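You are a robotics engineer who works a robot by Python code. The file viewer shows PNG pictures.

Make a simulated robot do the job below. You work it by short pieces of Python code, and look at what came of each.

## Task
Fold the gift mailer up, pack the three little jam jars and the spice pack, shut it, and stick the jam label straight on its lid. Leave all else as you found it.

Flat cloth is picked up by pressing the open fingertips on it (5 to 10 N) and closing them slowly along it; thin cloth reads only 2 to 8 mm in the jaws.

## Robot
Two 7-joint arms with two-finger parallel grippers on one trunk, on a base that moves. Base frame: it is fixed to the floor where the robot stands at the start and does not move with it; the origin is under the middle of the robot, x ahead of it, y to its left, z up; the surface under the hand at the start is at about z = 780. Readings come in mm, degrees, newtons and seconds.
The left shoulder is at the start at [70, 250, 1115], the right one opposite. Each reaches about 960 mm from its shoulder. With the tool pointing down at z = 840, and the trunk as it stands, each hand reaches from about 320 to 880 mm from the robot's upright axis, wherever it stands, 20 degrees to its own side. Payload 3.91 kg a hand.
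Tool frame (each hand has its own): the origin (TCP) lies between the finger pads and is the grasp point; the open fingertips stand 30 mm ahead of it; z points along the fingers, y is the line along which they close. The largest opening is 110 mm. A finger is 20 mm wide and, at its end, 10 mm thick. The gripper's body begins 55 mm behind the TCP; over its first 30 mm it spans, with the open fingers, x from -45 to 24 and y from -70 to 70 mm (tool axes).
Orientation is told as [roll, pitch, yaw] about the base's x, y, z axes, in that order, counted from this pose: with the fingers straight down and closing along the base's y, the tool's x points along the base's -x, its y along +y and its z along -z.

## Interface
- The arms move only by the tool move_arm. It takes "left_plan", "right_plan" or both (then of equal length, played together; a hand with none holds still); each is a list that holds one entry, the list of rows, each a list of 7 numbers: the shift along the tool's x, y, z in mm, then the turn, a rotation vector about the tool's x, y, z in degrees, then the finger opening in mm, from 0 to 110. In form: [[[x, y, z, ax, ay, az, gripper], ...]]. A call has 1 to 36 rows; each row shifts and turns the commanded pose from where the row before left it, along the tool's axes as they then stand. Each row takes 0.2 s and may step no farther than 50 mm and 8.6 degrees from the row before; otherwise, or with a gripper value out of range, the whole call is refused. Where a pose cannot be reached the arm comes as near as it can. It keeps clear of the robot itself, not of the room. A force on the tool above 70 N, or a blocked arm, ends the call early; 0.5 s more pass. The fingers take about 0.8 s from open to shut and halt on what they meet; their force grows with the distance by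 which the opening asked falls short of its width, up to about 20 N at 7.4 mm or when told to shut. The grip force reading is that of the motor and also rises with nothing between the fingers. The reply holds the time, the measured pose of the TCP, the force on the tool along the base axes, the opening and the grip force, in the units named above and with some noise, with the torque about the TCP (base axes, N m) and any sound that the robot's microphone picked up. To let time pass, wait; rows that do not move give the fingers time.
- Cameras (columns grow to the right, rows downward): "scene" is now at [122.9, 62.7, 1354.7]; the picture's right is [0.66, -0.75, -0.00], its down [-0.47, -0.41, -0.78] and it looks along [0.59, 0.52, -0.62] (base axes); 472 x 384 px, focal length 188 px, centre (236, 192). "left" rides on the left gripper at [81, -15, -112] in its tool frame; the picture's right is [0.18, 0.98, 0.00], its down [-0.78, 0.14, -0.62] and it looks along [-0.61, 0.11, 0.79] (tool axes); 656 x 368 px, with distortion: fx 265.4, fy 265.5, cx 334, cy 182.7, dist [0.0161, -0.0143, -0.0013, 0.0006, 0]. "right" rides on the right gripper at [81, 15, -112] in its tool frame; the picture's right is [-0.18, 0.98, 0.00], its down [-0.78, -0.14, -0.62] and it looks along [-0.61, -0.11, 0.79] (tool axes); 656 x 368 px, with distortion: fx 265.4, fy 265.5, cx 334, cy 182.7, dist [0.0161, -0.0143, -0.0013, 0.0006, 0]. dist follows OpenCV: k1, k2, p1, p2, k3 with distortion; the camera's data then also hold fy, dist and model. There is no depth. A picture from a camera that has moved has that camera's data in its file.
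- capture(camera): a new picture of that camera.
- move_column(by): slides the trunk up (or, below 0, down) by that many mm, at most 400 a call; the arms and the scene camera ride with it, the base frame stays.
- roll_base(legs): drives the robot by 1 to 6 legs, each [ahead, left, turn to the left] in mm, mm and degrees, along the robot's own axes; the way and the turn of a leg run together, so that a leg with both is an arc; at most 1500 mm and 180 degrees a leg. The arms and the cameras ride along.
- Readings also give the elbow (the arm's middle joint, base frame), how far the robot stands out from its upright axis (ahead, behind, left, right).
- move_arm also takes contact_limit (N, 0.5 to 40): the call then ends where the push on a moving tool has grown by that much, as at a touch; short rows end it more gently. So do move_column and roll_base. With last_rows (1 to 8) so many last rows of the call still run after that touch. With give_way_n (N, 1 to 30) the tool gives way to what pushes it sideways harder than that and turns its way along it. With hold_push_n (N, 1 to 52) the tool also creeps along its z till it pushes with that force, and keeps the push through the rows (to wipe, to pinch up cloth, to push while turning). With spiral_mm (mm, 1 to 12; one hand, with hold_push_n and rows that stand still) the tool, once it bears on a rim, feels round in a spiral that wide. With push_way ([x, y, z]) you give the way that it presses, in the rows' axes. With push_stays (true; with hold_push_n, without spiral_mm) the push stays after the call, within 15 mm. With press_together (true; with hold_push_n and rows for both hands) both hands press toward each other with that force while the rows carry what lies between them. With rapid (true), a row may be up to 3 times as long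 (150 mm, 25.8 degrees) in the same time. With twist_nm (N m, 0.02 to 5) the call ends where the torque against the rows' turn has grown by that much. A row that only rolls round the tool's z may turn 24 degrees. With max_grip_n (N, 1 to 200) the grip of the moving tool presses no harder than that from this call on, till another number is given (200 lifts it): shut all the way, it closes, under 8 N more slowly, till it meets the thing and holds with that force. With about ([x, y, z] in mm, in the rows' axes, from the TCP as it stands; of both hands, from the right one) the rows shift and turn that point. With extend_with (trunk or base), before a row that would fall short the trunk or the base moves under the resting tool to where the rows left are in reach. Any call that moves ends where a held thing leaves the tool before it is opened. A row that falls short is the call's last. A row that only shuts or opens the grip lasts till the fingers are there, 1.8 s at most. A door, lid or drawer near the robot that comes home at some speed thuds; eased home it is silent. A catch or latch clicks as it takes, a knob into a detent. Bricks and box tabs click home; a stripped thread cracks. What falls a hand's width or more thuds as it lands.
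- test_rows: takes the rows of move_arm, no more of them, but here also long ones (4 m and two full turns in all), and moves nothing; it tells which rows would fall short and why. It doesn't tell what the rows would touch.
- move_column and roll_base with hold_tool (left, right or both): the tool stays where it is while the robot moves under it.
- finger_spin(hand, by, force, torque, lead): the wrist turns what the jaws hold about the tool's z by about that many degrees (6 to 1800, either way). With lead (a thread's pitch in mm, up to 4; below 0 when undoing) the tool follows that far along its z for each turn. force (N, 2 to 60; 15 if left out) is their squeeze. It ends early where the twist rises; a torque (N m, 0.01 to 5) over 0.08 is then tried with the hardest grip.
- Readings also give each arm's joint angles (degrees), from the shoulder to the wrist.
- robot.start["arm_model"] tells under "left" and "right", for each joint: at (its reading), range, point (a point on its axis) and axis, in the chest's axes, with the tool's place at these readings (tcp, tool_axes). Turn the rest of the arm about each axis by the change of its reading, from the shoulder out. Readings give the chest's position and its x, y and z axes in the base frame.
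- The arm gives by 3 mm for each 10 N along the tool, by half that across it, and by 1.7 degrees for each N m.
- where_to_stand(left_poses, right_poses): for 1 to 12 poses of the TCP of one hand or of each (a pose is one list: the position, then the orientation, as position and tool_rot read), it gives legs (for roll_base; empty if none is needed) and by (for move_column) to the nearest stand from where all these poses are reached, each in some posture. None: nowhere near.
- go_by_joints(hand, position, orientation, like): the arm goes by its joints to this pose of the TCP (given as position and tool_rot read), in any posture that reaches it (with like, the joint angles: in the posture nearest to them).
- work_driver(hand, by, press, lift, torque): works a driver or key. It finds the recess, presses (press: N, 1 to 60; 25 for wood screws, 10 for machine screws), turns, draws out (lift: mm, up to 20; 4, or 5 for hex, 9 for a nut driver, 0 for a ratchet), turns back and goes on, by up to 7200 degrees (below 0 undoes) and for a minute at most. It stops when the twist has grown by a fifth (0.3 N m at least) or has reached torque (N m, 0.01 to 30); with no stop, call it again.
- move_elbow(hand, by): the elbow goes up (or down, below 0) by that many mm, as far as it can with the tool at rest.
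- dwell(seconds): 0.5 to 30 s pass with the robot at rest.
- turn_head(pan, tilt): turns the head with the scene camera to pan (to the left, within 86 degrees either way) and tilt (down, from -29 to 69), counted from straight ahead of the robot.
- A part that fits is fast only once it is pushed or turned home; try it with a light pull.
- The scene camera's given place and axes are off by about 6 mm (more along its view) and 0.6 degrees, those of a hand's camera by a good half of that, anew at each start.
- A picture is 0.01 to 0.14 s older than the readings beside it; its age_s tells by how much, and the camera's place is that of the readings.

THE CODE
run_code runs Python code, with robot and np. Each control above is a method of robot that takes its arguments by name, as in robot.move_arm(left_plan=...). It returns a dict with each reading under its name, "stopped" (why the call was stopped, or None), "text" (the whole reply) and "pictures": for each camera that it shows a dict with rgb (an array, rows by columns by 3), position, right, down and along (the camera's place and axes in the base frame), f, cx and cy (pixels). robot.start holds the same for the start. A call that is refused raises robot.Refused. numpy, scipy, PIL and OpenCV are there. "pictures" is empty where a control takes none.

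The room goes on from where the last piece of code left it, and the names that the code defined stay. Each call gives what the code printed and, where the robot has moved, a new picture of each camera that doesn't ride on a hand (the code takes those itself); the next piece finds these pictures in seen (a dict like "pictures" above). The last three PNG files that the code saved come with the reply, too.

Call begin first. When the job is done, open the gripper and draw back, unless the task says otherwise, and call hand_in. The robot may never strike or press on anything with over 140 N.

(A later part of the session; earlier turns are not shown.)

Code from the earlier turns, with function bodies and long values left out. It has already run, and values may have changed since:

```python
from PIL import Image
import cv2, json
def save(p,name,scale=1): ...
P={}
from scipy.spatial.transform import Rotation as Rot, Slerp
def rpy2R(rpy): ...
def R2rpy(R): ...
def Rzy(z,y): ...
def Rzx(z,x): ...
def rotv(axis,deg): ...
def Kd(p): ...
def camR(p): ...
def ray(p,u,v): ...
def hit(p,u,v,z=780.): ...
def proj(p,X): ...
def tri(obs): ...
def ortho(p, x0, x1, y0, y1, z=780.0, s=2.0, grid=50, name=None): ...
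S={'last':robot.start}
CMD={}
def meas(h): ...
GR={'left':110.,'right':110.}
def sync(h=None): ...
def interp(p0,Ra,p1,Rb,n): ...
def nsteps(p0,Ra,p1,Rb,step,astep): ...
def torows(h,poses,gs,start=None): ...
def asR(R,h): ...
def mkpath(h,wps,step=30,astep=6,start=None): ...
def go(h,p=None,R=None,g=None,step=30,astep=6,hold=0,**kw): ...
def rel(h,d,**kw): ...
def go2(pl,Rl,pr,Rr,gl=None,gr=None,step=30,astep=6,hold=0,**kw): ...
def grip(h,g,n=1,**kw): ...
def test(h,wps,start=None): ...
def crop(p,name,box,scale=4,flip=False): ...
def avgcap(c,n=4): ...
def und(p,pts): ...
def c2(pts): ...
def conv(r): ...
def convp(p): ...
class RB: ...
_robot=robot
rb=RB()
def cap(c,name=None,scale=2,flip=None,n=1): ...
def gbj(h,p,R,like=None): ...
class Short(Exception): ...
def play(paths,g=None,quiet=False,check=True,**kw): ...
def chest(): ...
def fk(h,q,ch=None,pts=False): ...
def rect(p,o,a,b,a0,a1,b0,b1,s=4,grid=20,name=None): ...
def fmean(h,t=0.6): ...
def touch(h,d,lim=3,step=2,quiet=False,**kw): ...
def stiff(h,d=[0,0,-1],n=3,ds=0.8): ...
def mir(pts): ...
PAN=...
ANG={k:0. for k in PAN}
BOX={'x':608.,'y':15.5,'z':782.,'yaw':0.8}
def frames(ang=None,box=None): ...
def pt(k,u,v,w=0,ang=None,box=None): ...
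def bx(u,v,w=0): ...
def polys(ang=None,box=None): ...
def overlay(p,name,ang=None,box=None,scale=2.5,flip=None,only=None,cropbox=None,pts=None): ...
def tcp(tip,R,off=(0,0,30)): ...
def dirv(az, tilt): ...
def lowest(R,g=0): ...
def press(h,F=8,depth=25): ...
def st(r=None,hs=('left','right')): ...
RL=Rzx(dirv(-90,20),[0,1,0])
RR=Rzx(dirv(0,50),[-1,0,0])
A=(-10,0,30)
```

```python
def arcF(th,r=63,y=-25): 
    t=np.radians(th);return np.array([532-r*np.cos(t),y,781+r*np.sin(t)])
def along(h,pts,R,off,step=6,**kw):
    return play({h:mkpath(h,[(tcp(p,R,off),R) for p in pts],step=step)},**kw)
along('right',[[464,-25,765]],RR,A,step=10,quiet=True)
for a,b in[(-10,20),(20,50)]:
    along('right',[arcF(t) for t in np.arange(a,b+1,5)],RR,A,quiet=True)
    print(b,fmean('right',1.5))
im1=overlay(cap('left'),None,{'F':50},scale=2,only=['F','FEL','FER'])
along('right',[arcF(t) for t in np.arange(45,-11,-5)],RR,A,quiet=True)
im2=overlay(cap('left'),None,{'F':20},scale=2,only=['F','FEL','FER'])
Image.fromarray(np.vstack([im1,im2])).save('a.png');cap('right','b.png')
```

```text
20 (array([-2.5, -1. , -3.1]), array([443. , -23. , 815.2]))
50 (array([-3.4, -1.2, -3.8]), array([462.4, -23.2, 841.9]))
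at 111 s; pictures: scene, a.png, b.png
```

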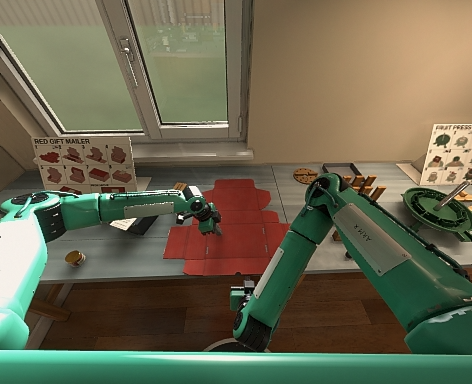

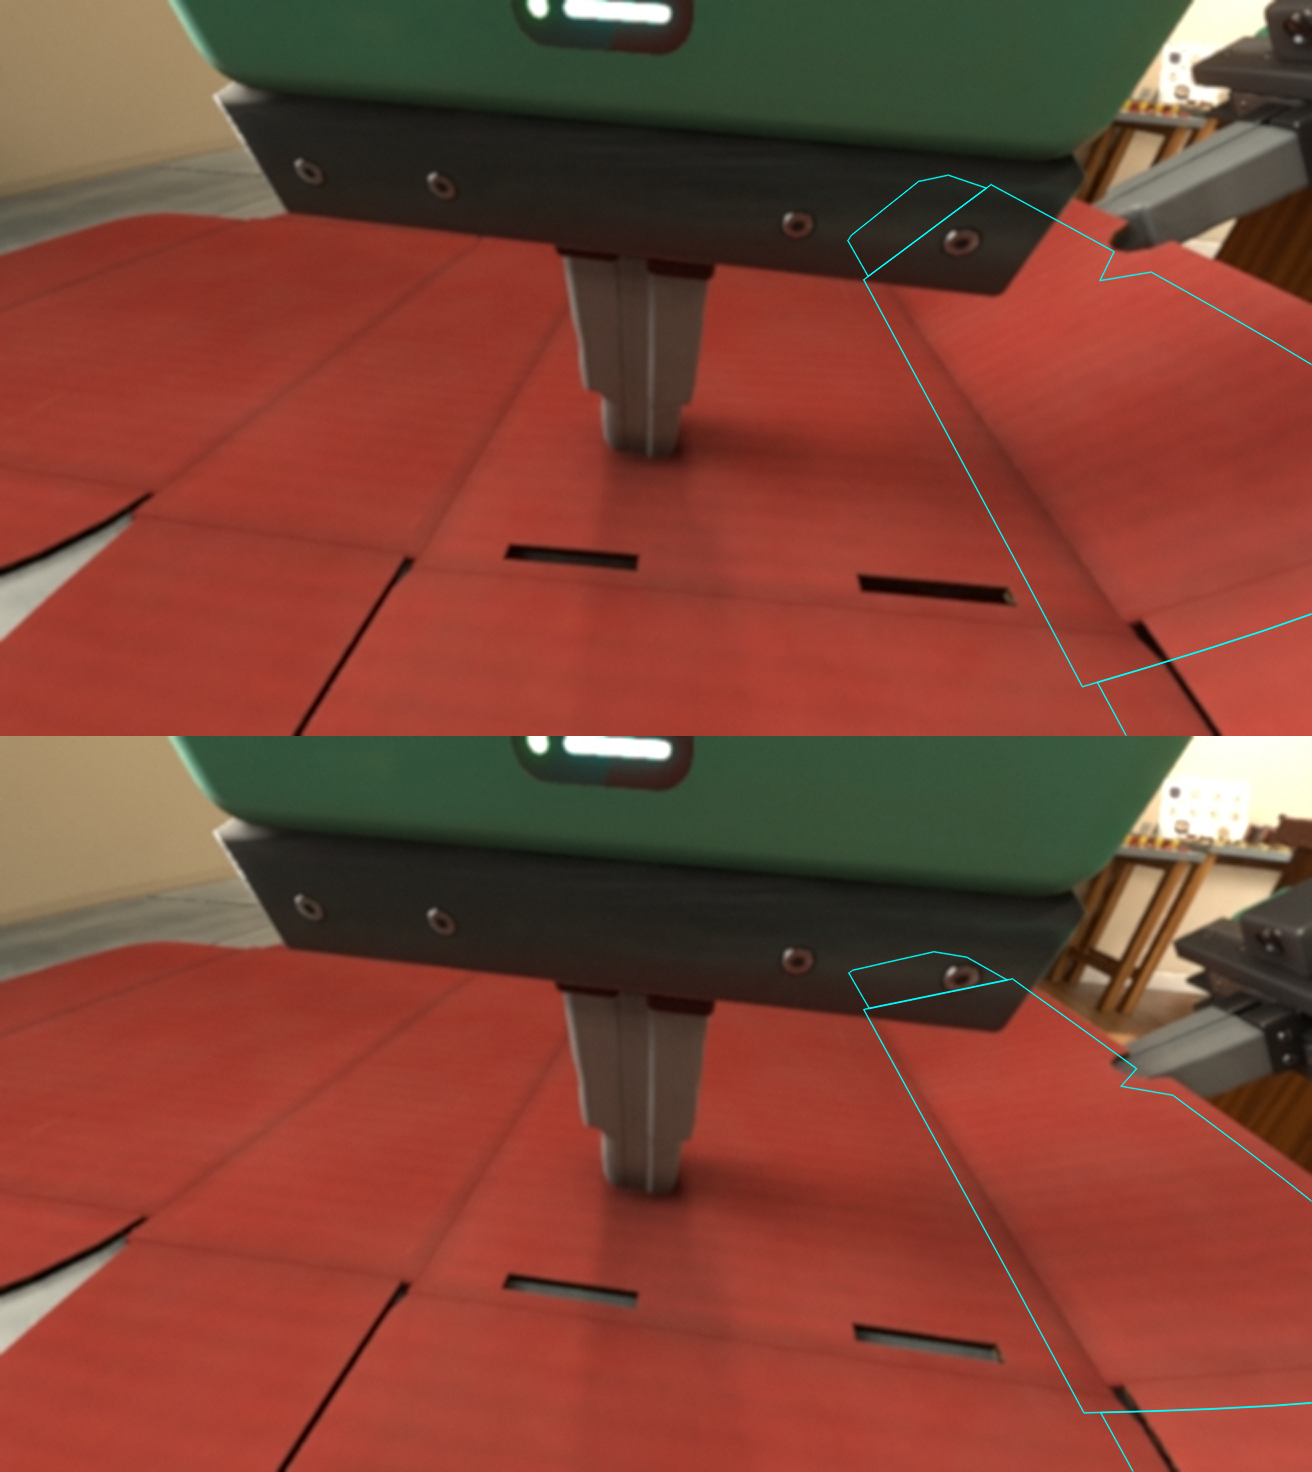

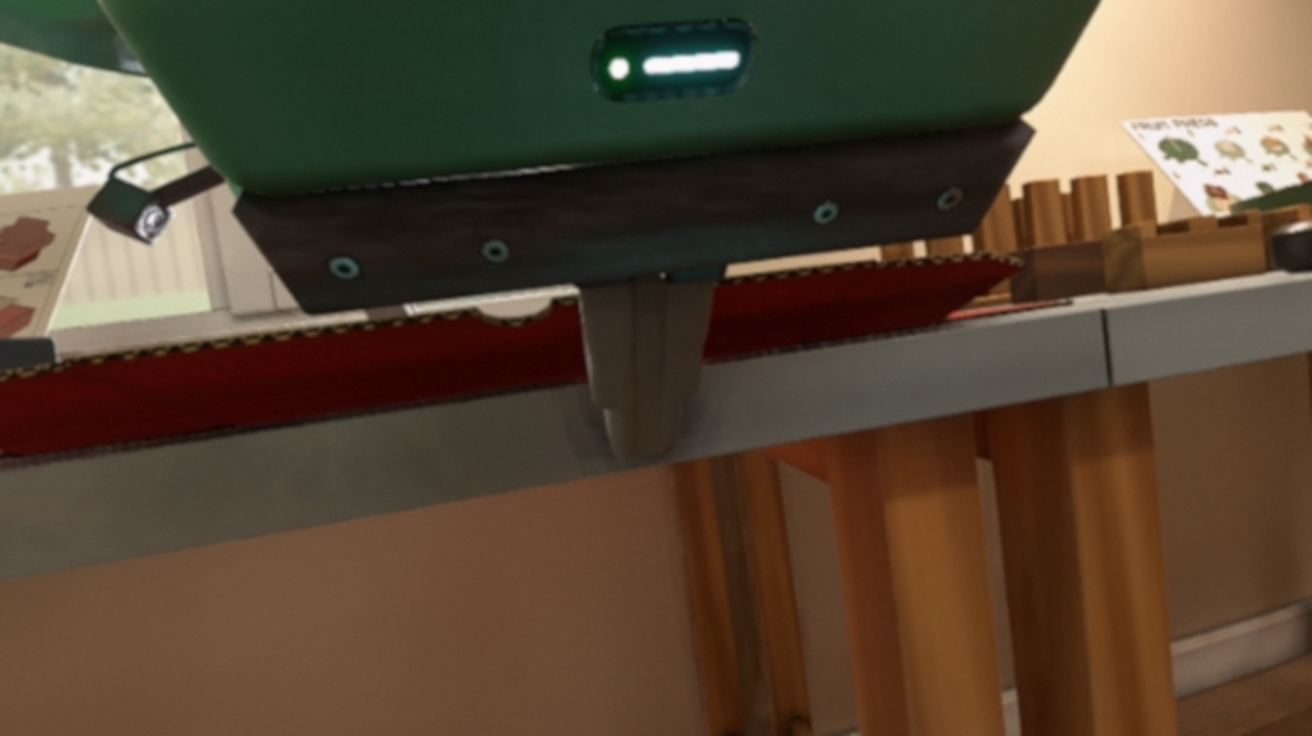

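```python
def boxpts(x0,x1,y0,y1,z0,z1,d=7):
    g=[np.linspace(a,b,max(2,int(np.ceil((b-a)/d))+1)) for a,b in((x0,x1),(y0,y1),(z0,z1))]
    X=np.stack(np.meshgrid(*g,indexing='ij'),-1).reshape(-1,3)
    m=np.zeros(len(X),bool)
    for i,(a,b) in enumerate(((x0,x1),(y0,y1),(z0,z1))): m|=np.isclose(X[:,i],a)|np.isclose(X[:,i],b)
    return X[m]
def cylpts(r,z0,z1,d=9):
    a=np.arange(0,2*np.pi,d/r);return np.array([[r*np.cos(t),r*np.sin(t),z] for z in np.arange(z0,z1+1,d) for t in a])
def sph(c,r,n=220):
    i=np.arange(n)+.5;ph=np.arccos(1-2*i/n);th=np.pi*(1+5**.5)*i
    return np.array(c)+r*np.column_stack([np.cos(th)*np.sin(ph),np.sin(th)*np.sin(ph),np.cos(ph)])
_HP={}
def handpts(h,g):
    k=(h,round(g))
    if k not in _HP:
        s=-1 if h=='left' else 1
        f=lambda sg:np.vstack([boxpts(-10,10,g/2,g/2+10,0,30,4),boxpts(-11,11,g/2,g/2+15,-55,0,5)])*[1,sg,1]
        _HP[k]={'f+':f(1),'f-':f(-1),'body':np.vstack([boxpts(-29,24,-57,57,-110,-55),boxpts(-45,-29,-35,35,-108,-68)]),
          'cam':np.vstack([sph([88,17*s,-125],21,80),boxpts(35,75,8*s-6,8*s+6,-137,-127)]),'wrist':np.vstack([cylpts(38,-160,-110),sph([0,0,-190],55)])}
    return _HP[k]
def polydist(q,poly):
    Pp=np.array(poly,float);a=Pp;b=np.roll(Pp,-1,0);ab=b-a
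    t=np.clip(np.einsum('nkj,kj->nk',q[:,None,:2]-a,ab)/(ab**2).sum(1),0,1)
    d=np.linalg.norm(q[:,None,:2]-(a+t[...,None]*ab),axis=2).min(1)
    x,y=q[:,0:1],q[:,1:2]
    cr=((a[:,1]>y)!=(b[:,1]>y))&(x<(ab[:,0])*(y-a[:,1])/np.where(ab[:,1]==0,1e-9,ab[:,1])+a[:,0])
    d[cr.sum(1)%2==1]=0
    return np.hypot(d,q[:,2])-1.5
OBST={'disp':((600,770),(365,530),(780,862)),'jarA':((720,770),(248,296),(780,830)),'spice':((840,950),(270,355),(780,805)),
      'rack':((740,900),(-620,-340),(780,915)),'blocks':((500,700),(-640,-365),(780,825)),'card':((790,1000),(470,930),(780,1075)),'table':((475,1150),(-900,1100),(740,780))}
def clear(h,p,R,g=0,ang=None,box=None,thr=12,elbow=None,skip=()):
    Fm=frames(ang,box);out={}
    parts={k:v@R.T+p for k,v in handpts(h,g).items()}
    if elbow is not None:
        w=p-190*R[:,2];parts['fore']=np.vstack([sph(w+(np.array(elbow)-w)*t,48,60) for t in np.linspace(0.1,1,14)])
    for n,X in parts.items():
        for k,(Rk,t) in Fm.items():
            if (n[0],k) in skip: continue
            q=(X-t)@Rk
            if np.abs(q[:,2]).min()>thr+2: continue
            d=polydist(q[np.abs(q[:,2])<thr+2],PAN[k][3]).min()
            if d<thr: out[n+'/'+k]=round(float(d))
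        for k,b in OBST.items():
            b=np.array(b,float);d=np.linalg.norm(np.maximum(0,np.maximum(b[:,0]-X,X-b[:,1])),axis=1).min()
            if d<thr: out[n+'/'+k]=round(float(d))
    return out
from scipy.spatial import cKDTree
def handgap(pl,Rl,pr,Rr,gl=0,gr=0):
    a=np.vstack(list(handpts('left',gl).values()))@Rl.T+pl;b=np.vstack(list(handpts('right',gr).values()))@Rr.T+pr
    return round(float(cKDTree(a).query(b)[0].min()))
ANG['F']=15
along('right',[[430,-25,775],[420,-25,830]],RR,A,step=15,quiet=True)
rel('left',[0,0,40],quiet=True)
RL=Rzx(dirv(190,25),[0,1,0])
go('left',tcp([706,85,805],RL),RL)
pl=cap('left',n=2);overlay(pl,'a.png',scale=2)
ps=cap('scene',n=2);overlay(ps,'b.png',scale=5,cropbox=(140,150,340,300))
```

```text
L p=[718.6  86.6 831.4] rpy=[-24.8  -4.1 -88.4] F=[0.4 0.5 0.6] op=0.0 g=13.8 J=[ 76  12 -98  53 105 -89 -50] el=[ 522  326 1117]
at 116 s; pictures: scene, a.png, b.png
```

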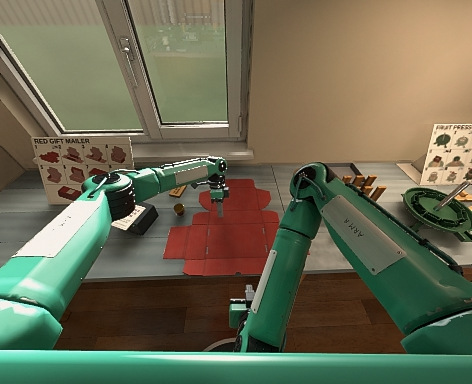

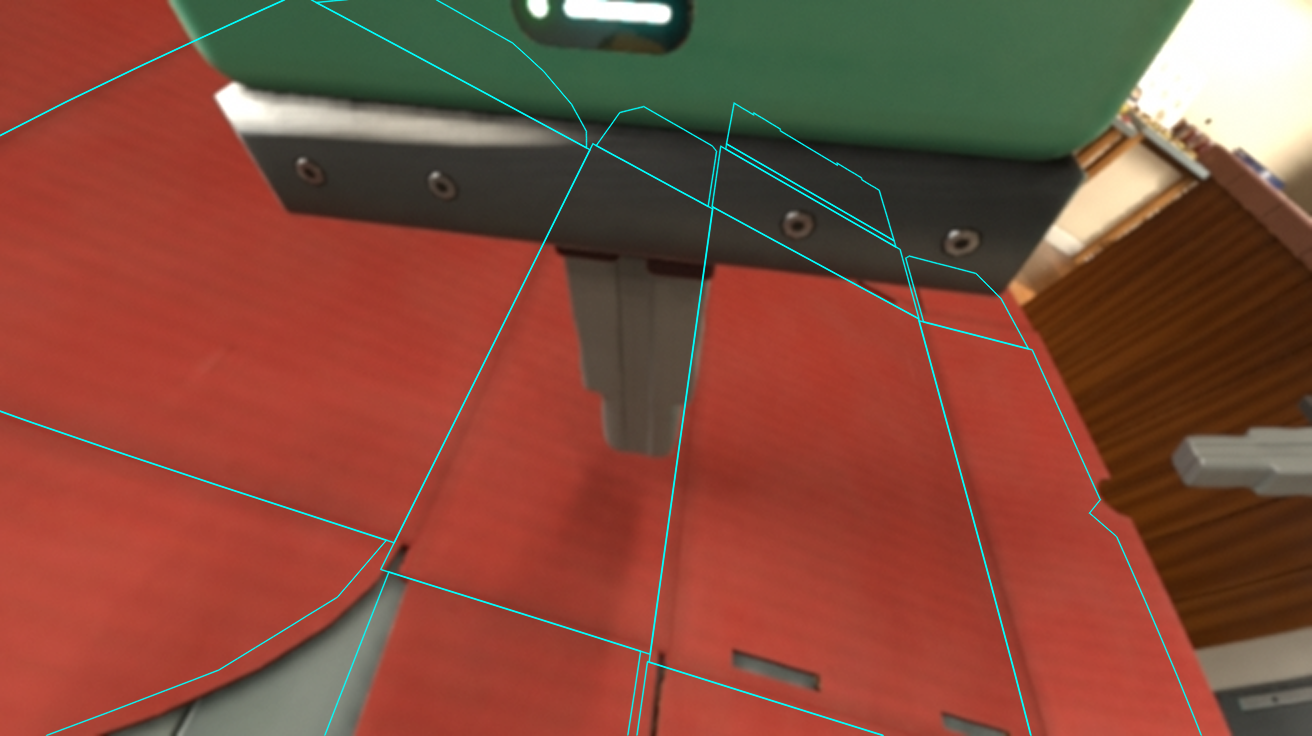

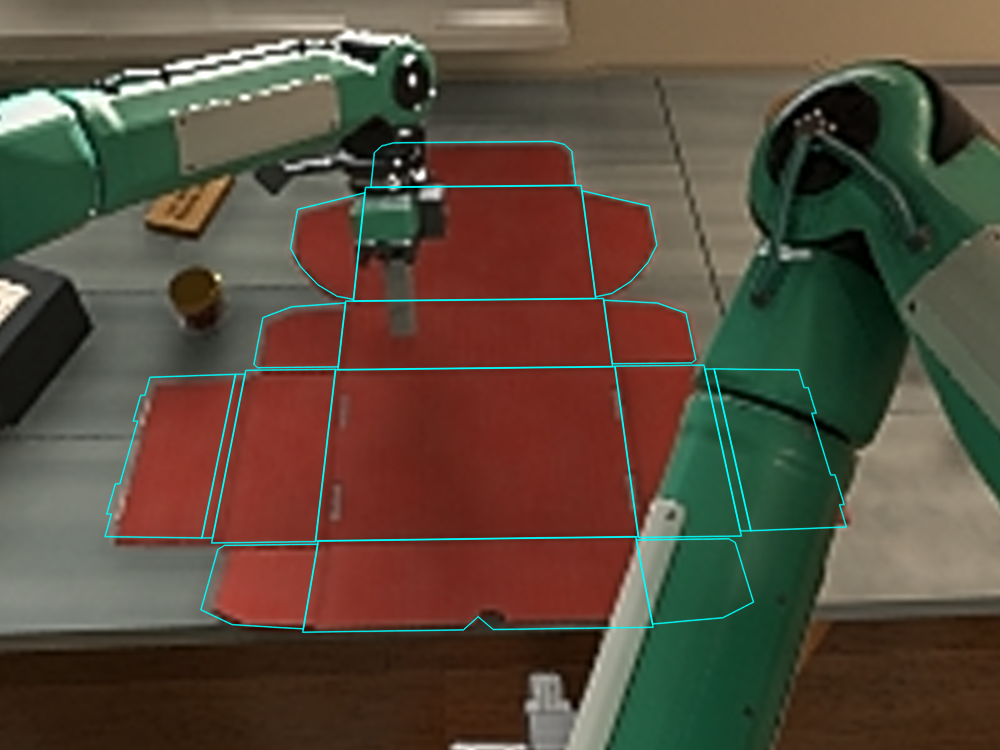

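```python
from scipy.optimize import least_squares
from scipy.ndimage import map_coordinates, gaussian_filter
CAL={'left':np.zeros(6),'right':np.zeros(6),'scene':np.zeros(6)}
def corr(p,c):
    q=dict(p);R=camR(p);Rn=R@Rot.from_rotvec(np.radians(c[3:])).as_matrix()
    q['position']=p['position']+R@c[:3];q['right'],q['down'],q['along']=Rn.T;return q
def edge_samples(ds=7,w=0):
    out=[]
    for k in PAN:
        Q=np.array(PAN[k][3],float)
        for i in range(len(Q)):
            a,b=Q[i],Q[(i+1)%len(Q)];L=np.linalg.norm(b-a)
            if L<12: continue
            n=max(1,int(L/ds))
            for t in (np.arange(n)+.5)/n: out.append((k,np.append(a+(b-a)*t,w),np.append((b-a)/L,0)))
    return out
ES=edge_samples();ESk=np.array([e[0] for e in ES]);ESp=np.array([e[1] for e in ES]);ESt=np.array([e[2] for e in ES])
def es_world(ang,box,w=0):
    Fm=frames(ang,box);X=np.zeros_like(ESp);T=np.zeros_like(ESp)
    for k,(R,t) in Fm.items():
        m=ESk==k;X[m]=(ESp[m]+[0,0,w])@R.T+t;T[m]=ESt[m]@R.T
    return X,T
def silh(p,ang,box,s=2):
    H,Wd=p['rgb'].shape[:2];m=np.zeros((H*s,Wd*s),np.uint8)
    for k,Q in polys(ang,box).items():
        L=np.vstack([np.linspace(Q[i],Q[(i+1)%len(Q)],10) for i in range(len(Q))]);uv=proj(p,L);uv=uv[uv[:,0]>-9e3]
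        if len(uv)>2: cv2.fillPoly(m,[((uv+.5)*s).round().astype(np.int32)],1)
    return m
def handmask(p):
    H,Wd=p['rgb'].shape[:2];m=np.zeros((H,Wd),np.uint8)
    for h,(pp,R,g) in p.get('hands',{}).items():
        for n,X in handpts(h,g).items():
            if n=='cam' and p.get('cam')==h: continue
            uv=proj(p,X@R.T+pp);uv=uv[uv[:,0]>-9e3]
            if len(uv)>2: cv2.fillConvexPoly(m,cv2.convexHull(uv.round().astype(np.int32)),1)
    rgb=p['rgb'].astype(int);m[(rgb[...,1]>rgb[...,0]*1.35+5)]=1
    if p.get('cam') in('left','right'): m[250:]=1
    return cv2.dilate(m,np.ones((7,7),np.uint8))
def match(p,ang,box,rng):
    X,T=es_world(ang,box);uv=proj(p,X);d=proj(p,X+T)-uv;d/=np.linalg.norm(d,axis=1,keepdims=True)+1e-9;n=np.column_stack([-d[:,1],d[:,0]])
    m=silh(p,ang,box);H,Wd=p['rgb'].shape[:2]
    ok=(uv[:,0]>4)&(uv[:,0]<Wd-5)&(uv[:,1]>4)&(uv[:,1]<H-5)
    sm=lambda img,q,o=0:map_coordinates(img,[q[...,1],q[...,0]],order=o,mode='nearest')
    a=sm(m,(uv+2.5*n+.5)*2-.5);b=sm(m,(uv-2.5*n+.5)*2-.5);ok&=a!=b;n[a>b]*=-1   # n points outward
    hm=handmask(p);ok&=sm(hm,uv)==0
    rgb=p['rgb'].astype(float);red=(rgb[...,0]-rgb[...,1])/(rgb[...,0]+rgb[...,1]+15);sig=gaussian_filter(rgb[...,0]-1.5*rgb[...,1],0.5)
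    ts=np.arange(-rng,rng+.01,.25);idx=[];tg=[]
    for i in np.where(ok)[0]:
        q=uv[i]+ts[:,None]*n[i];gr=sm(sig,q-.75*n[i],1)-sm(sig,q+.75*n[i],1)
        good=(sm(red,q-2.5*n[i],1)>0.35)&(sm(red,q+2.5*n[i],1)<0.33)&(sm(hm,q+2*n[i])==0)
        gr=np.where(good,gr,0);j=gr.argmax()
        if gr[j]>12 and 0<j<len(ts)-1: idx.append(i);tg.append(q[j])
    idx=np.array(idx,int);return idx,np.array(tg).reshape(-1,2),n[idx]
def fit(pics,bfree=('x','y','yaw'),afree=(),cams=(),rngs=(10,6,3),commit=True,prior=3.):
    ang=dict(ANG);box=dict(BOX);cal={c:np.zeros(6) for c in CAL}
    x0=np.array([box[k] for k in bfree]+[ang[k] for k in afree]+[0.]*6*len(cams),float);x=x0.copy()
    def un(x):
        b=dict(box);a=dict(ang);b.update(zip(bfree,x));a.update(zip(afree,x[len(bfree):]));c=dict(cal)
        for i,k in enumerate(cams): c[k]=x[len(bfree)+len(afree)+6*i:][:6]
        return a,b,c
    wp=np.array([0.02]*(len(bfree)+len(afree))+[prior/3]*0+([prior/3]*3+[prior/0.35]*3)*len(cams))
    for rng in rngs:
        a,b,c=un(x);M=[match(corr(p,c[p['cam']]),a,b,rng*(0.5 if p['cam']=='scene' else 1)+0.5) for p in pics]
        def res(x):
            a,b,c=un(x);X,T=es_world(a,b)
            return np.concatenate([((proj(corr(p,c[p['cam']]),X[i])-t)*n).sum(1) for p,(i,t,n) in zip(pics,M) if len(i)]+[(x-x0)*wp])
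        s=least_squares(res,x,loss='cauchy',f_scale=0.8 if rng<=4 else 2);x=s.x
    a,b,c=un(x);r=res(x)[:-len(x)]
    cnt={k:int(sum((ESk[m[0]]==k).sum() for m in M)) for k in afree}
    print('fit n',[len(m[0]) for m in M],'med',np.median(np.abs(r)).round(2),{k:round(b[k],1) for k in bfree},{k:(round(a[k],1),cnt[k]) for k in afree},{k:[round(float(v),2) for v in c[k]] for k in cams})
    if commit: ANG.update({k:float(v) for k,v in a.items()});BOX.update({k:float(v) for k,v in b.items()})
    return a,b,c
def cap(c,name=None,scale=2,flip=None,n=1):
    rs=[rb.capture(camera=c) for i in range(n)];ps=[r['pictures'][c] for r in rs]
    p=dict(ps[-1])
    if n>1:
        p['rgb']=np.mean([q['rgb'].astype(float) for q in ps],0).round().astype(np.uint8)
        for k in ['position','right','down','along']: p[k]=np.mean([q[k] for q in ps],0)
    p=corr(p,CAL[c]);p['cam']=c;p['hands']={h:(*meas(h),S['last'][h+'_opening']) for h in('left','right')}
    P[c]=p
    if name:
        im=Image.fromarray(p['rgb']);im=im.resize((int(im.width*scale),int(im.height*scale)),Image.LANCZOS)
        if flip or (flip is None and c!='scene' and p['down'][2]>0): im=im.rotate(180)
        im.save(name)
    return p
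# calibration views
rel('left',[0,0,100],quiet=True)
RRb=rpy2R([0,0,0]);go('right',[520,-200,980],RRb,quiet=True)
cal_pics=[]
for pl_,Rl_,pr_,Rr_ in[([640,200,930],[0,0,-90],[640,-170,930],[0,0,45]),([720,170,900],[0,15,-130],[600,-130,900],[0,20,0]),([560,180,900],[0,-10,-45],[720,-150,900],[0,10,-40]),([700,170,930],[0,20,0],[780,-120,950],[0,10,30]),([620,170,880],[0,10,50],[600,-150,880],[0,10,-90])]:
    try:
        go2(pl_,Rl_,pr_,Rr_,gl=110,gr=110,quiet=True,hold=1)
        cal_pics+=[cap('left',n=2),cap('right',n=2)]
    except Short as e: print(e)
st();cal_pics.append(cap('scene',n=3));print(len(cal_pics))
```

```text
L p=[620.2 169.  880.6] rpy=[-0.1 10.2 49.9] F=[-0.4 -1.3 -0.2] op=109.9 g=0.0 J=[ 78  40 -96 100  88 -74 109] el=[ 448  504 1154]
R p=[ 599.7 -148.5  883.1] rpy=[  0.1   9.9 -90.1] F=[-0.1  0.2  0.2] op=109.9 g=0.0 J=[  99   37 -126  108  -88   49  -23] el=[ 467 -468 1266]
11
at 137 s; pictures: scene
```

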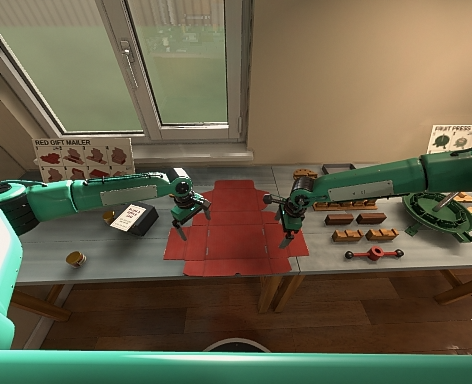

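```python
BOX['z']=783.0
a,b,c=fit(cal_pics,afree=('F',),cams=('left','right','scene'),rngs=(12,8,5,3,3),commit=False)
ims=[overlay(corr(p,c[p['cam']]),None,a,b,scale=1.2,flip=True) for p in cal_pics[:10]]
Image.fromarray(np.vstack([np.hstack(ims[i:i+2]) for i in (0,2,4)])).save('a.png')
Image.fromarray(np.vstack([np.hstack(ims[i:i+2]) for i in (6,8)])).save('b.png')
```

```text
fit n [105, 86, 130, 35, 91, 98, 78, 98, 61, 82, 173] med 0.49 {'x': np.float64(605.9), 'y': np.float64(15.1), 'yaw': np.float64(2.3)} {'F': (np.float64(21.4), 88)} {'left': [-0.21, -5.21, -1.74, -0.33, 0.14, -0.01], 'right': [0.16, -4.44, -5.78, -0.08, -0.03, -0.09], 'scene': [-0.03, -3.42, -4.08, -0.03, -0.38, -0.12]}
at 137 s; pictures: a.png, b.png
```

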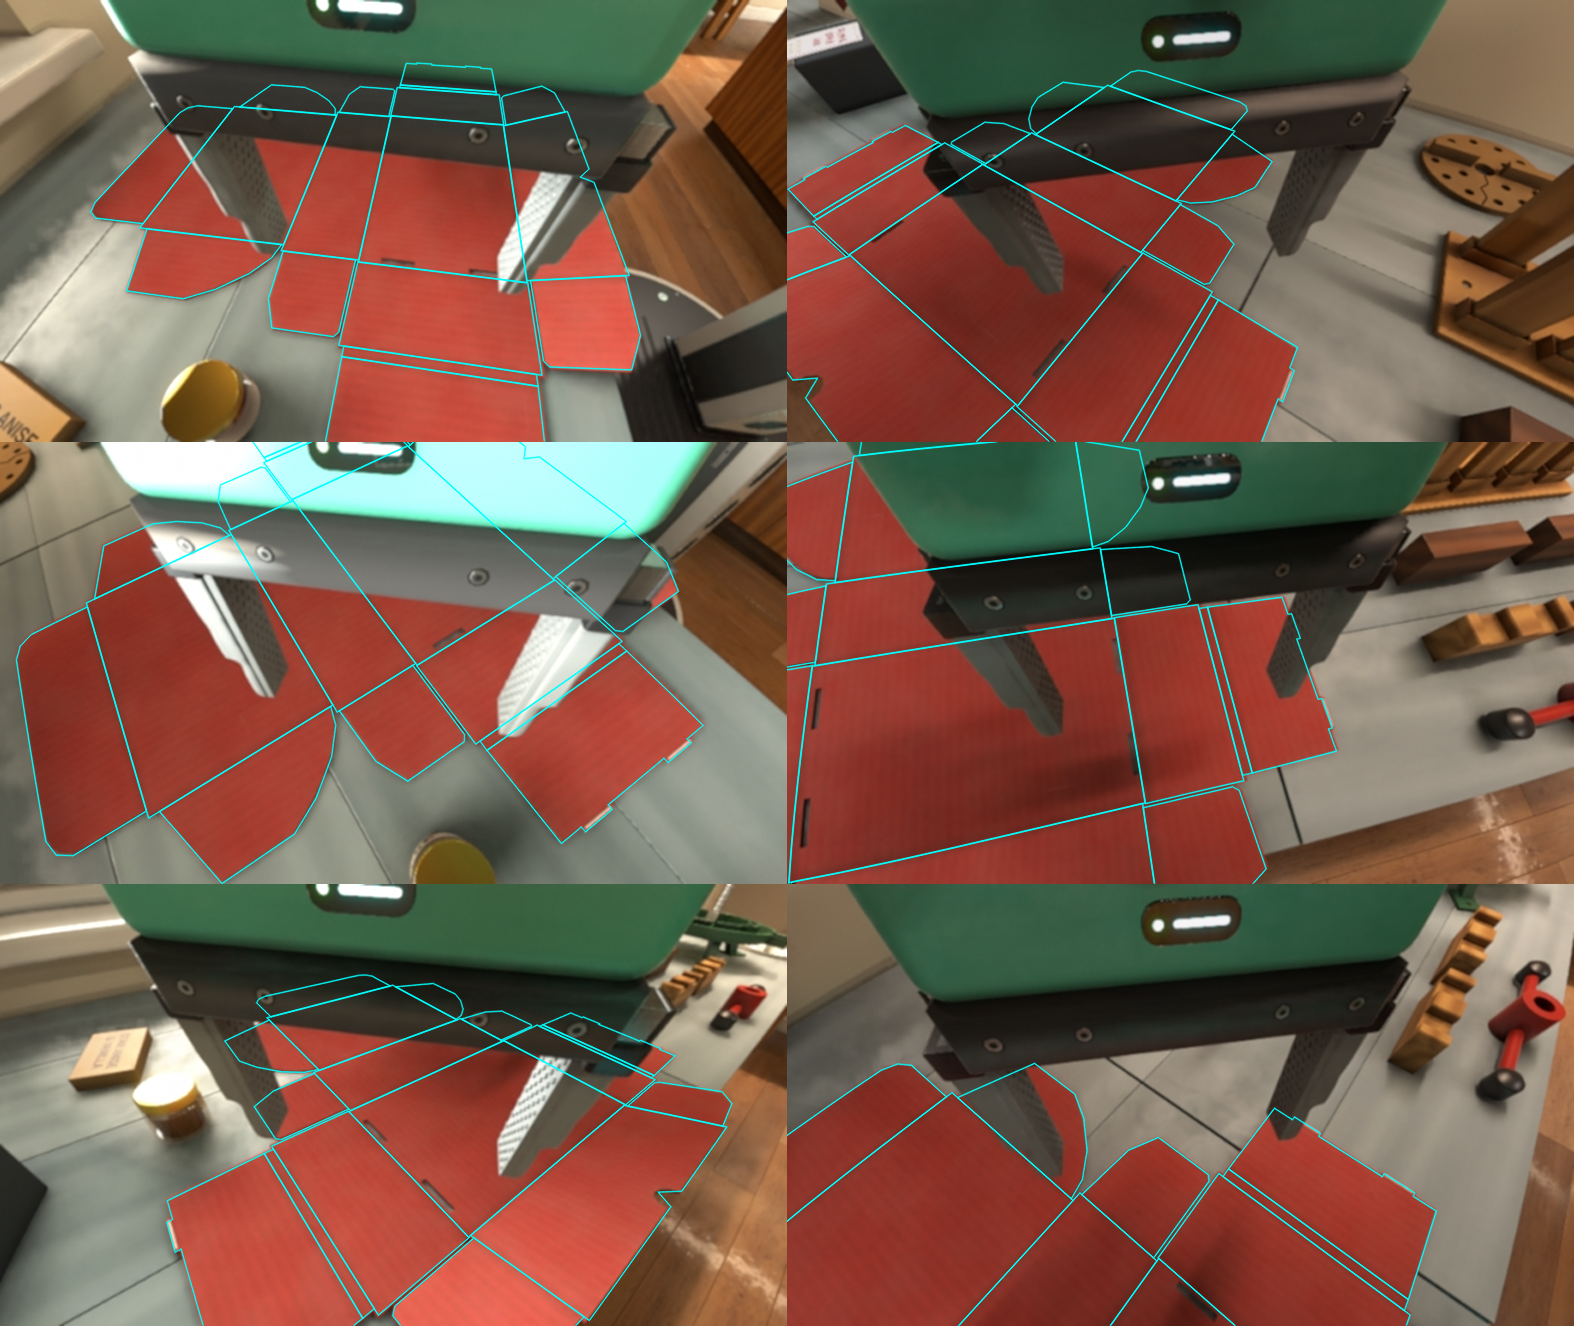

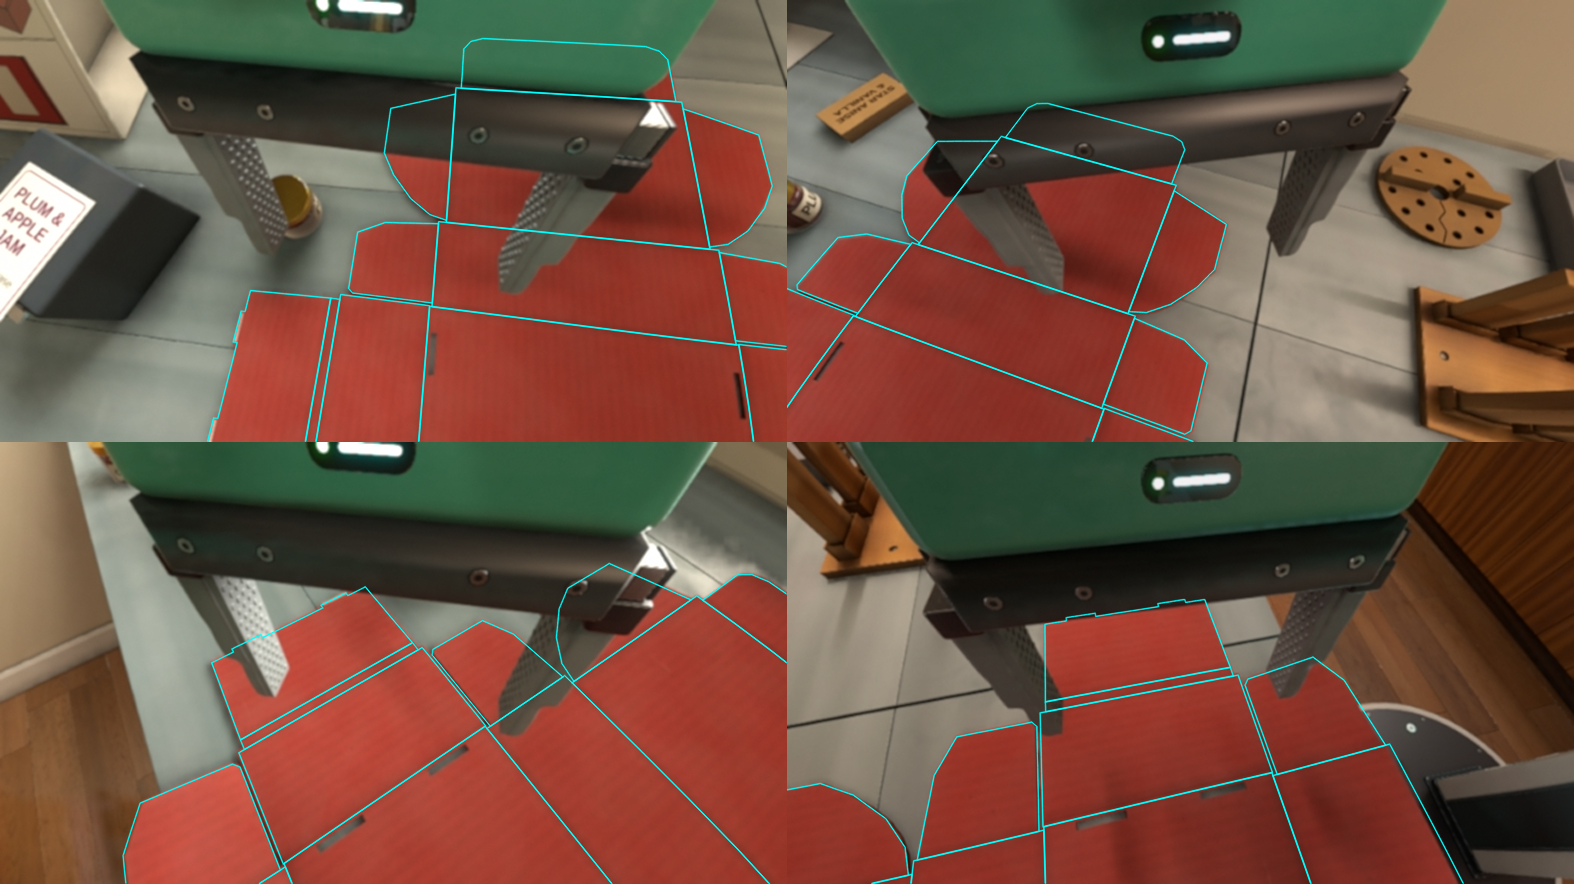

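```python
ims=[]
for p in (cal_pics[0],cal_pics[7]):
    h=p['cam'];pp,R,g=p['hands'][h];s=5
    im=cv2.resize(p['rgb'],None,fx=s,fy=s,interpolation=cv2.INTER_CUBIC)
    for q,col in((p,(0,0,255)),(corr(p,c[h]),(255,255,0))):
        for sg in(1,-1):
            for L in([[10,55*sg,-50],[10,55*sg,30],[-10,55*sg,30],[-10,55*sg,-50]],[[10,55*sg,30],[10,65*sg,30],[10,65*sg,0]]):
                uv=(proj(q,np.array(L)@R.T+pp)+.5)*s-.5;cv2.polylines(im,[uv.round().astype(np.int32)],False,col,1,cv2.LINE_AA)
    ims.append(im[::-1,::-1][100*s:270*s,170*s:490*s])
Image.fromarray(np.vstack(ims)).save('a.png')
```

```text
at 137 s; pictures: a.png
```

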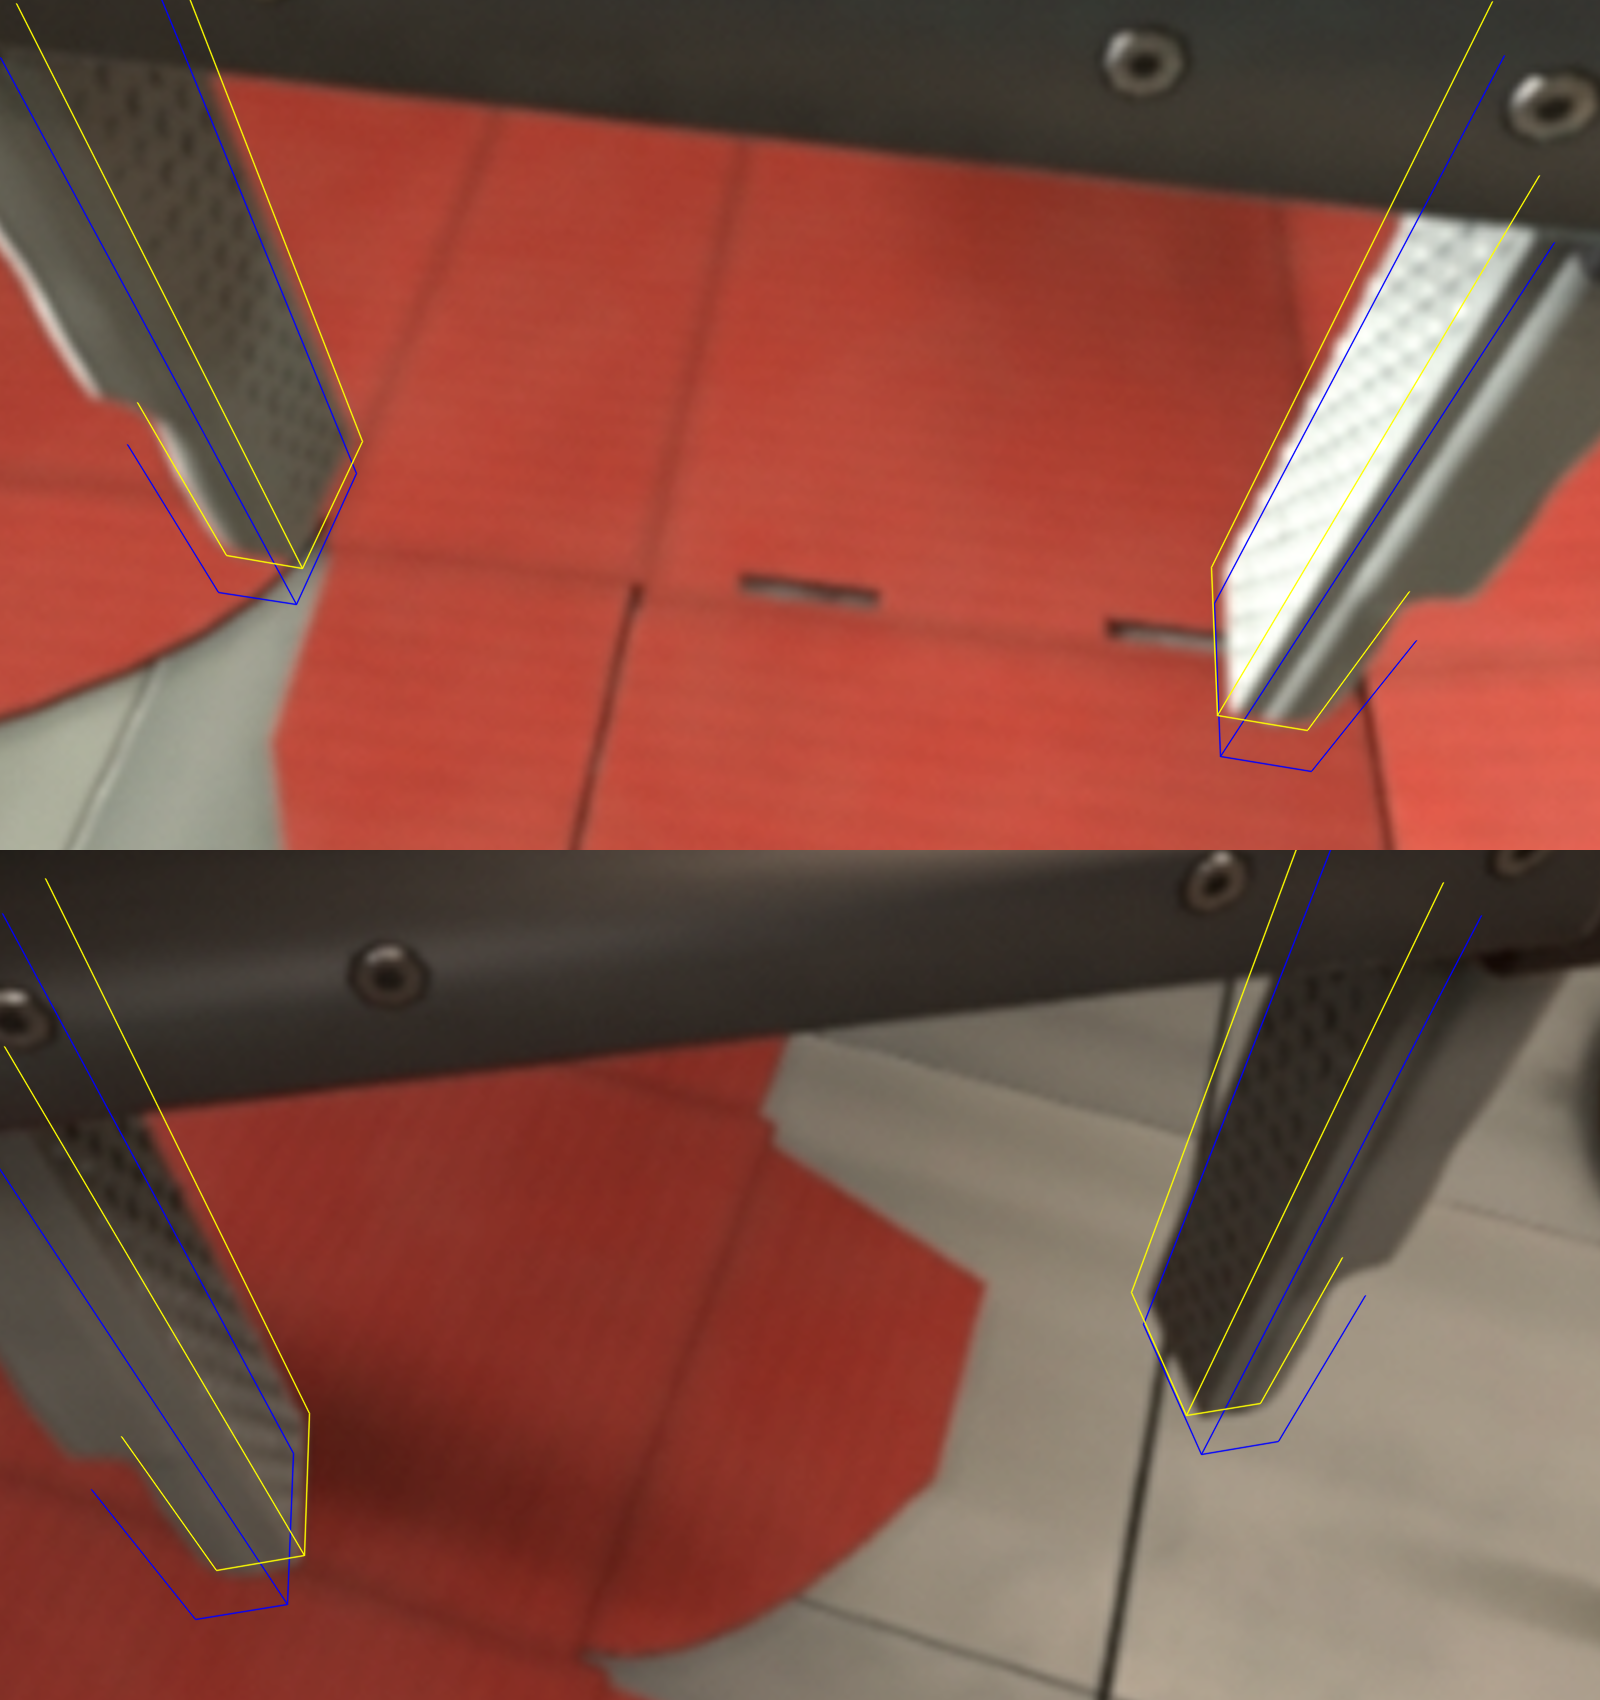

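```python
for k in CAL: CAL[k]=c[k].copy()
ANG.update(a);BOX.update(b);BOX['z']=782.;BOX['phi']=0.
def frames(ang=None,box=None):
    a=dict(ANG);a.update(ang or {});b=dict(BOX);b.update(box or {})
    Rb=rotv([0,0,1],b['yaw']);tb=np.array([b['x'],b['y'],b['z']])
    Rp=rotv([0,1,0],b['phi']);c=np.array([76.5 if b['phi']>0 else -76.5,0,0]);Fm={'base':(Rb@Rp,tb+Rb@(c-Rp@c))}
    for k,(par,hp,ax,poly) in PAN.items():
        if par is None: continue
        R,t=Fm[par];Ri=rotv(ax,a[k]);c=np.array([*hp,0.])
        Fm[k]=(R@Ri,t+R@(c-Ri@c))
    return Fm
go2([650,200,930],[0,0,-60],[520,-150,930],[0,0,0],gl=0,gr=0,quiet=True)
RL=Rzx(dirv(185,25),[0,1,0]);pLh=tcp(bx(98,70,5),RL)
RR=Rzx(dirv(20,50),dirv(200,90))
def Apt(phi,u=-136): return pt('F',u,-22,-2,{'F':22+min(phi,20)*0.3,'B':phi},{'phi':phi})
for phi in range(0,86,12):
    an={'F':28,'B':phi};bo={'phi':phi};pr=tcp(Apt(phi),RR,A)
    print(phi,Apt(phi),clear('left',pLh,RL,0,an,bo,thr=25,elbow=[520,326,1117]),clear('right',pr,RR,0,an,bo),handgap(pLh,RL,pr,RR))
```

```text
0 [474.5 -12.2 802.4] {'f+/base': 20, 'f+/B': -1, 'f+/table': 2, 'f-/base': 14, 'f-/B': 3, 'f-/table': 7} {'f+/F': 3, 'f-/F': 1, 'f-/table': 12} 236
12 [485.4 -11.8 848.5] {'f+/base': 20, 'f+/B': -1, 'f+/table': 2, 'f-/base': 14, 'f-/B': 3, 'f-/table': 7} {'f+/F': 3, 'f-/F': 1} 218
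24 [505.4 -11.  889.9] {'f+/base': 20, 'f+/B': -1, 'f+/table': 2, 'f-/base': 14, 'f-/B': 3, 'f-/table': 7} {'f+/F': 1, 'f-/F': -1} 195
36 [531.7  -9.9 924.5] {'f+/base': 20, 'f+/B': -1, 'f+/table': 2, 'f-/base': 14, 'f-/B': 3, 'f-/table': 7} {'f+/F': 0, 'f-/F': -1} 173
48 [564.6  -8.6 952.9] {'f+/base': 20, 'f+/B': -1, 'f+/table': 2, 'f-/base': 14, 'f-/B': 3, 'f-/table': 7} {'f+/F': 0, 'f-/F': -1} 153
60 [602.7  -7.1 973.9] {'f+/base': 20, 'f+/B': -1, 'f+/table': 2, 'f-/base': 14, 'f-/B': 3, 'f-/table': 7} {'f+/F': 1, 'f-/F': -1} 130
72 [644.4  -5.4 986.5] {'f+/base': 20, 'f+/B': -1, 'f+/table': 2, 'f-/base': 13, 'f-/B': 3, 'f-/table': 7, 'fore/FEL': 11} {'f+/F': 1, 'f-/F': -1} 103
84 [687.7  -3.6 990.1] {'f+/base': 20, 'f+/B': -1, 'f+/table': 2, 'f-/base': 12, 'f-/B': 3, 'f-/table': 7, 'body/base': 15, 'fore/F': 7, 'fore/FEL': -1} {'f+/F': 1, 'f-/F': -1} 81
at 141 s; pictures: scene
```

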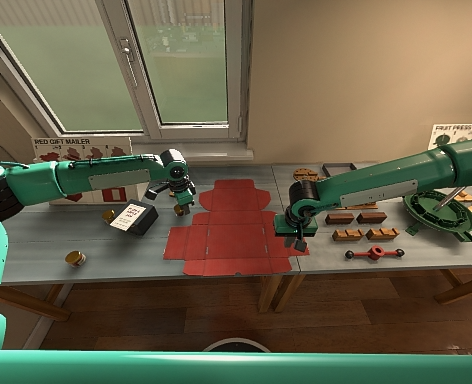

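```python
go('left',pLh+[0,0,60],RL,quiet=True);go('left',pLh+[0,0,12],quiet=True)
press('left',F=17)
go('right',tcp([435,-30,850],RR,A),RR,quiet=True)
along('right',[[440,-25,790],[470,-13,792]],RR,A,step=12)
el=S['last']['left_elbow'];print(el)
for phi in (72,80): print(clear('left',*meas('left'),0,{'F':28,'B':phi},{'phi':phi},thr=35,elbow=el))
along('right',[Apt(p) for p in np.arange(0,25,4)],RR,A,step=10,quiet=True)
print(fmean('right',1),fmean('left'))
overlay(cap('left'),'a.png',{'F':28,'B':24},{'phi':24},scale=2)
```

```text
L p=[714.1  89.1 813.7] rpy=[-24.9  -1.8 -88.8] F=[-1.6 -0.7  0.9] op=0.3 g=15.8 J=[ 73  12 -97  52 101 -89 -49] el=[ 518  320 1107]
STOPPED: stopped in row 6 (left hand): the force on the tool changed by as much as was asked; the c
  !! dev left [-0.1  0.2  4.3] 0.0
press left surface z 782.0 F [-2.7 -0.6 10.6] p [714.2  89.3 812.1]
Traceback (most recent call last):
  File "code28", line 3, in <module>
    go('right',tcp([435,-30,850],RR,A),RR,quiet=True)
    ~~^^^^^^^^^^^^^^^^^^^^^^^^^^^^^^^^^^^^^^^^^^^^^^^
  File "code3", line 45, in go
    return play({h:path},{h:g} if g is not None else None,**kw)
  File "code13", line 14, in play
    if 'every row is in reach' not in t: raise Short(t)
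                                         ^^^^^^^^^^^^^^
Short: right hand would fall short: row 8, 9 (row 8: joint 3, 5 at its end (1 is at the shoulder); short by 8.0 mm and 3.0 degrees; another posture of the arm reaches the last pose; with extend_with the robot looks for a place from which the rows are in reach)
at 147 s; pictures: scene
```

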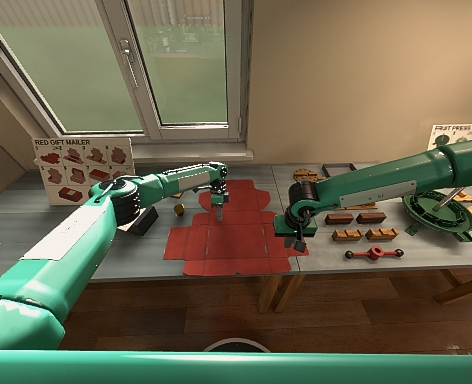

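```python
go('right',[540,-280,1080],[0,-10,10])
J=np.array(S['last']['right_joint angles']);print(J)
gbj('right',[540,-280,1080],[0,-10,10],like=[70,50,-70,110,80,-90,50])
print(fmean('left'))
```

```text
R p=[ 540.1 -278.5 1082.5] rpy=[  0.2 -10.2  10. ] F=[ 0.8 -0.8  1.2] op=0.0 g=15.8 J=[ 126   64 -123  129  -86   74 -128] el=[ 305 -591 1325]
[ 126.    63.5 -122.8  128.9  -85.9   74.1 -128.3]
R p=[ 540.1 -279.5 1079.5] rpy=[  0.3 -10.1  10. ] F=[-0.1 -0.4  0.6] op=0.0 g=15.6 J=[ 92  67 -82 128  89 -91  52] el=[ 313 -601 1220]
(array([-2.4,  0.9,  9.8]), array([714.5,  89.2, 812.2]))
at 155 s; pictures: scene
```

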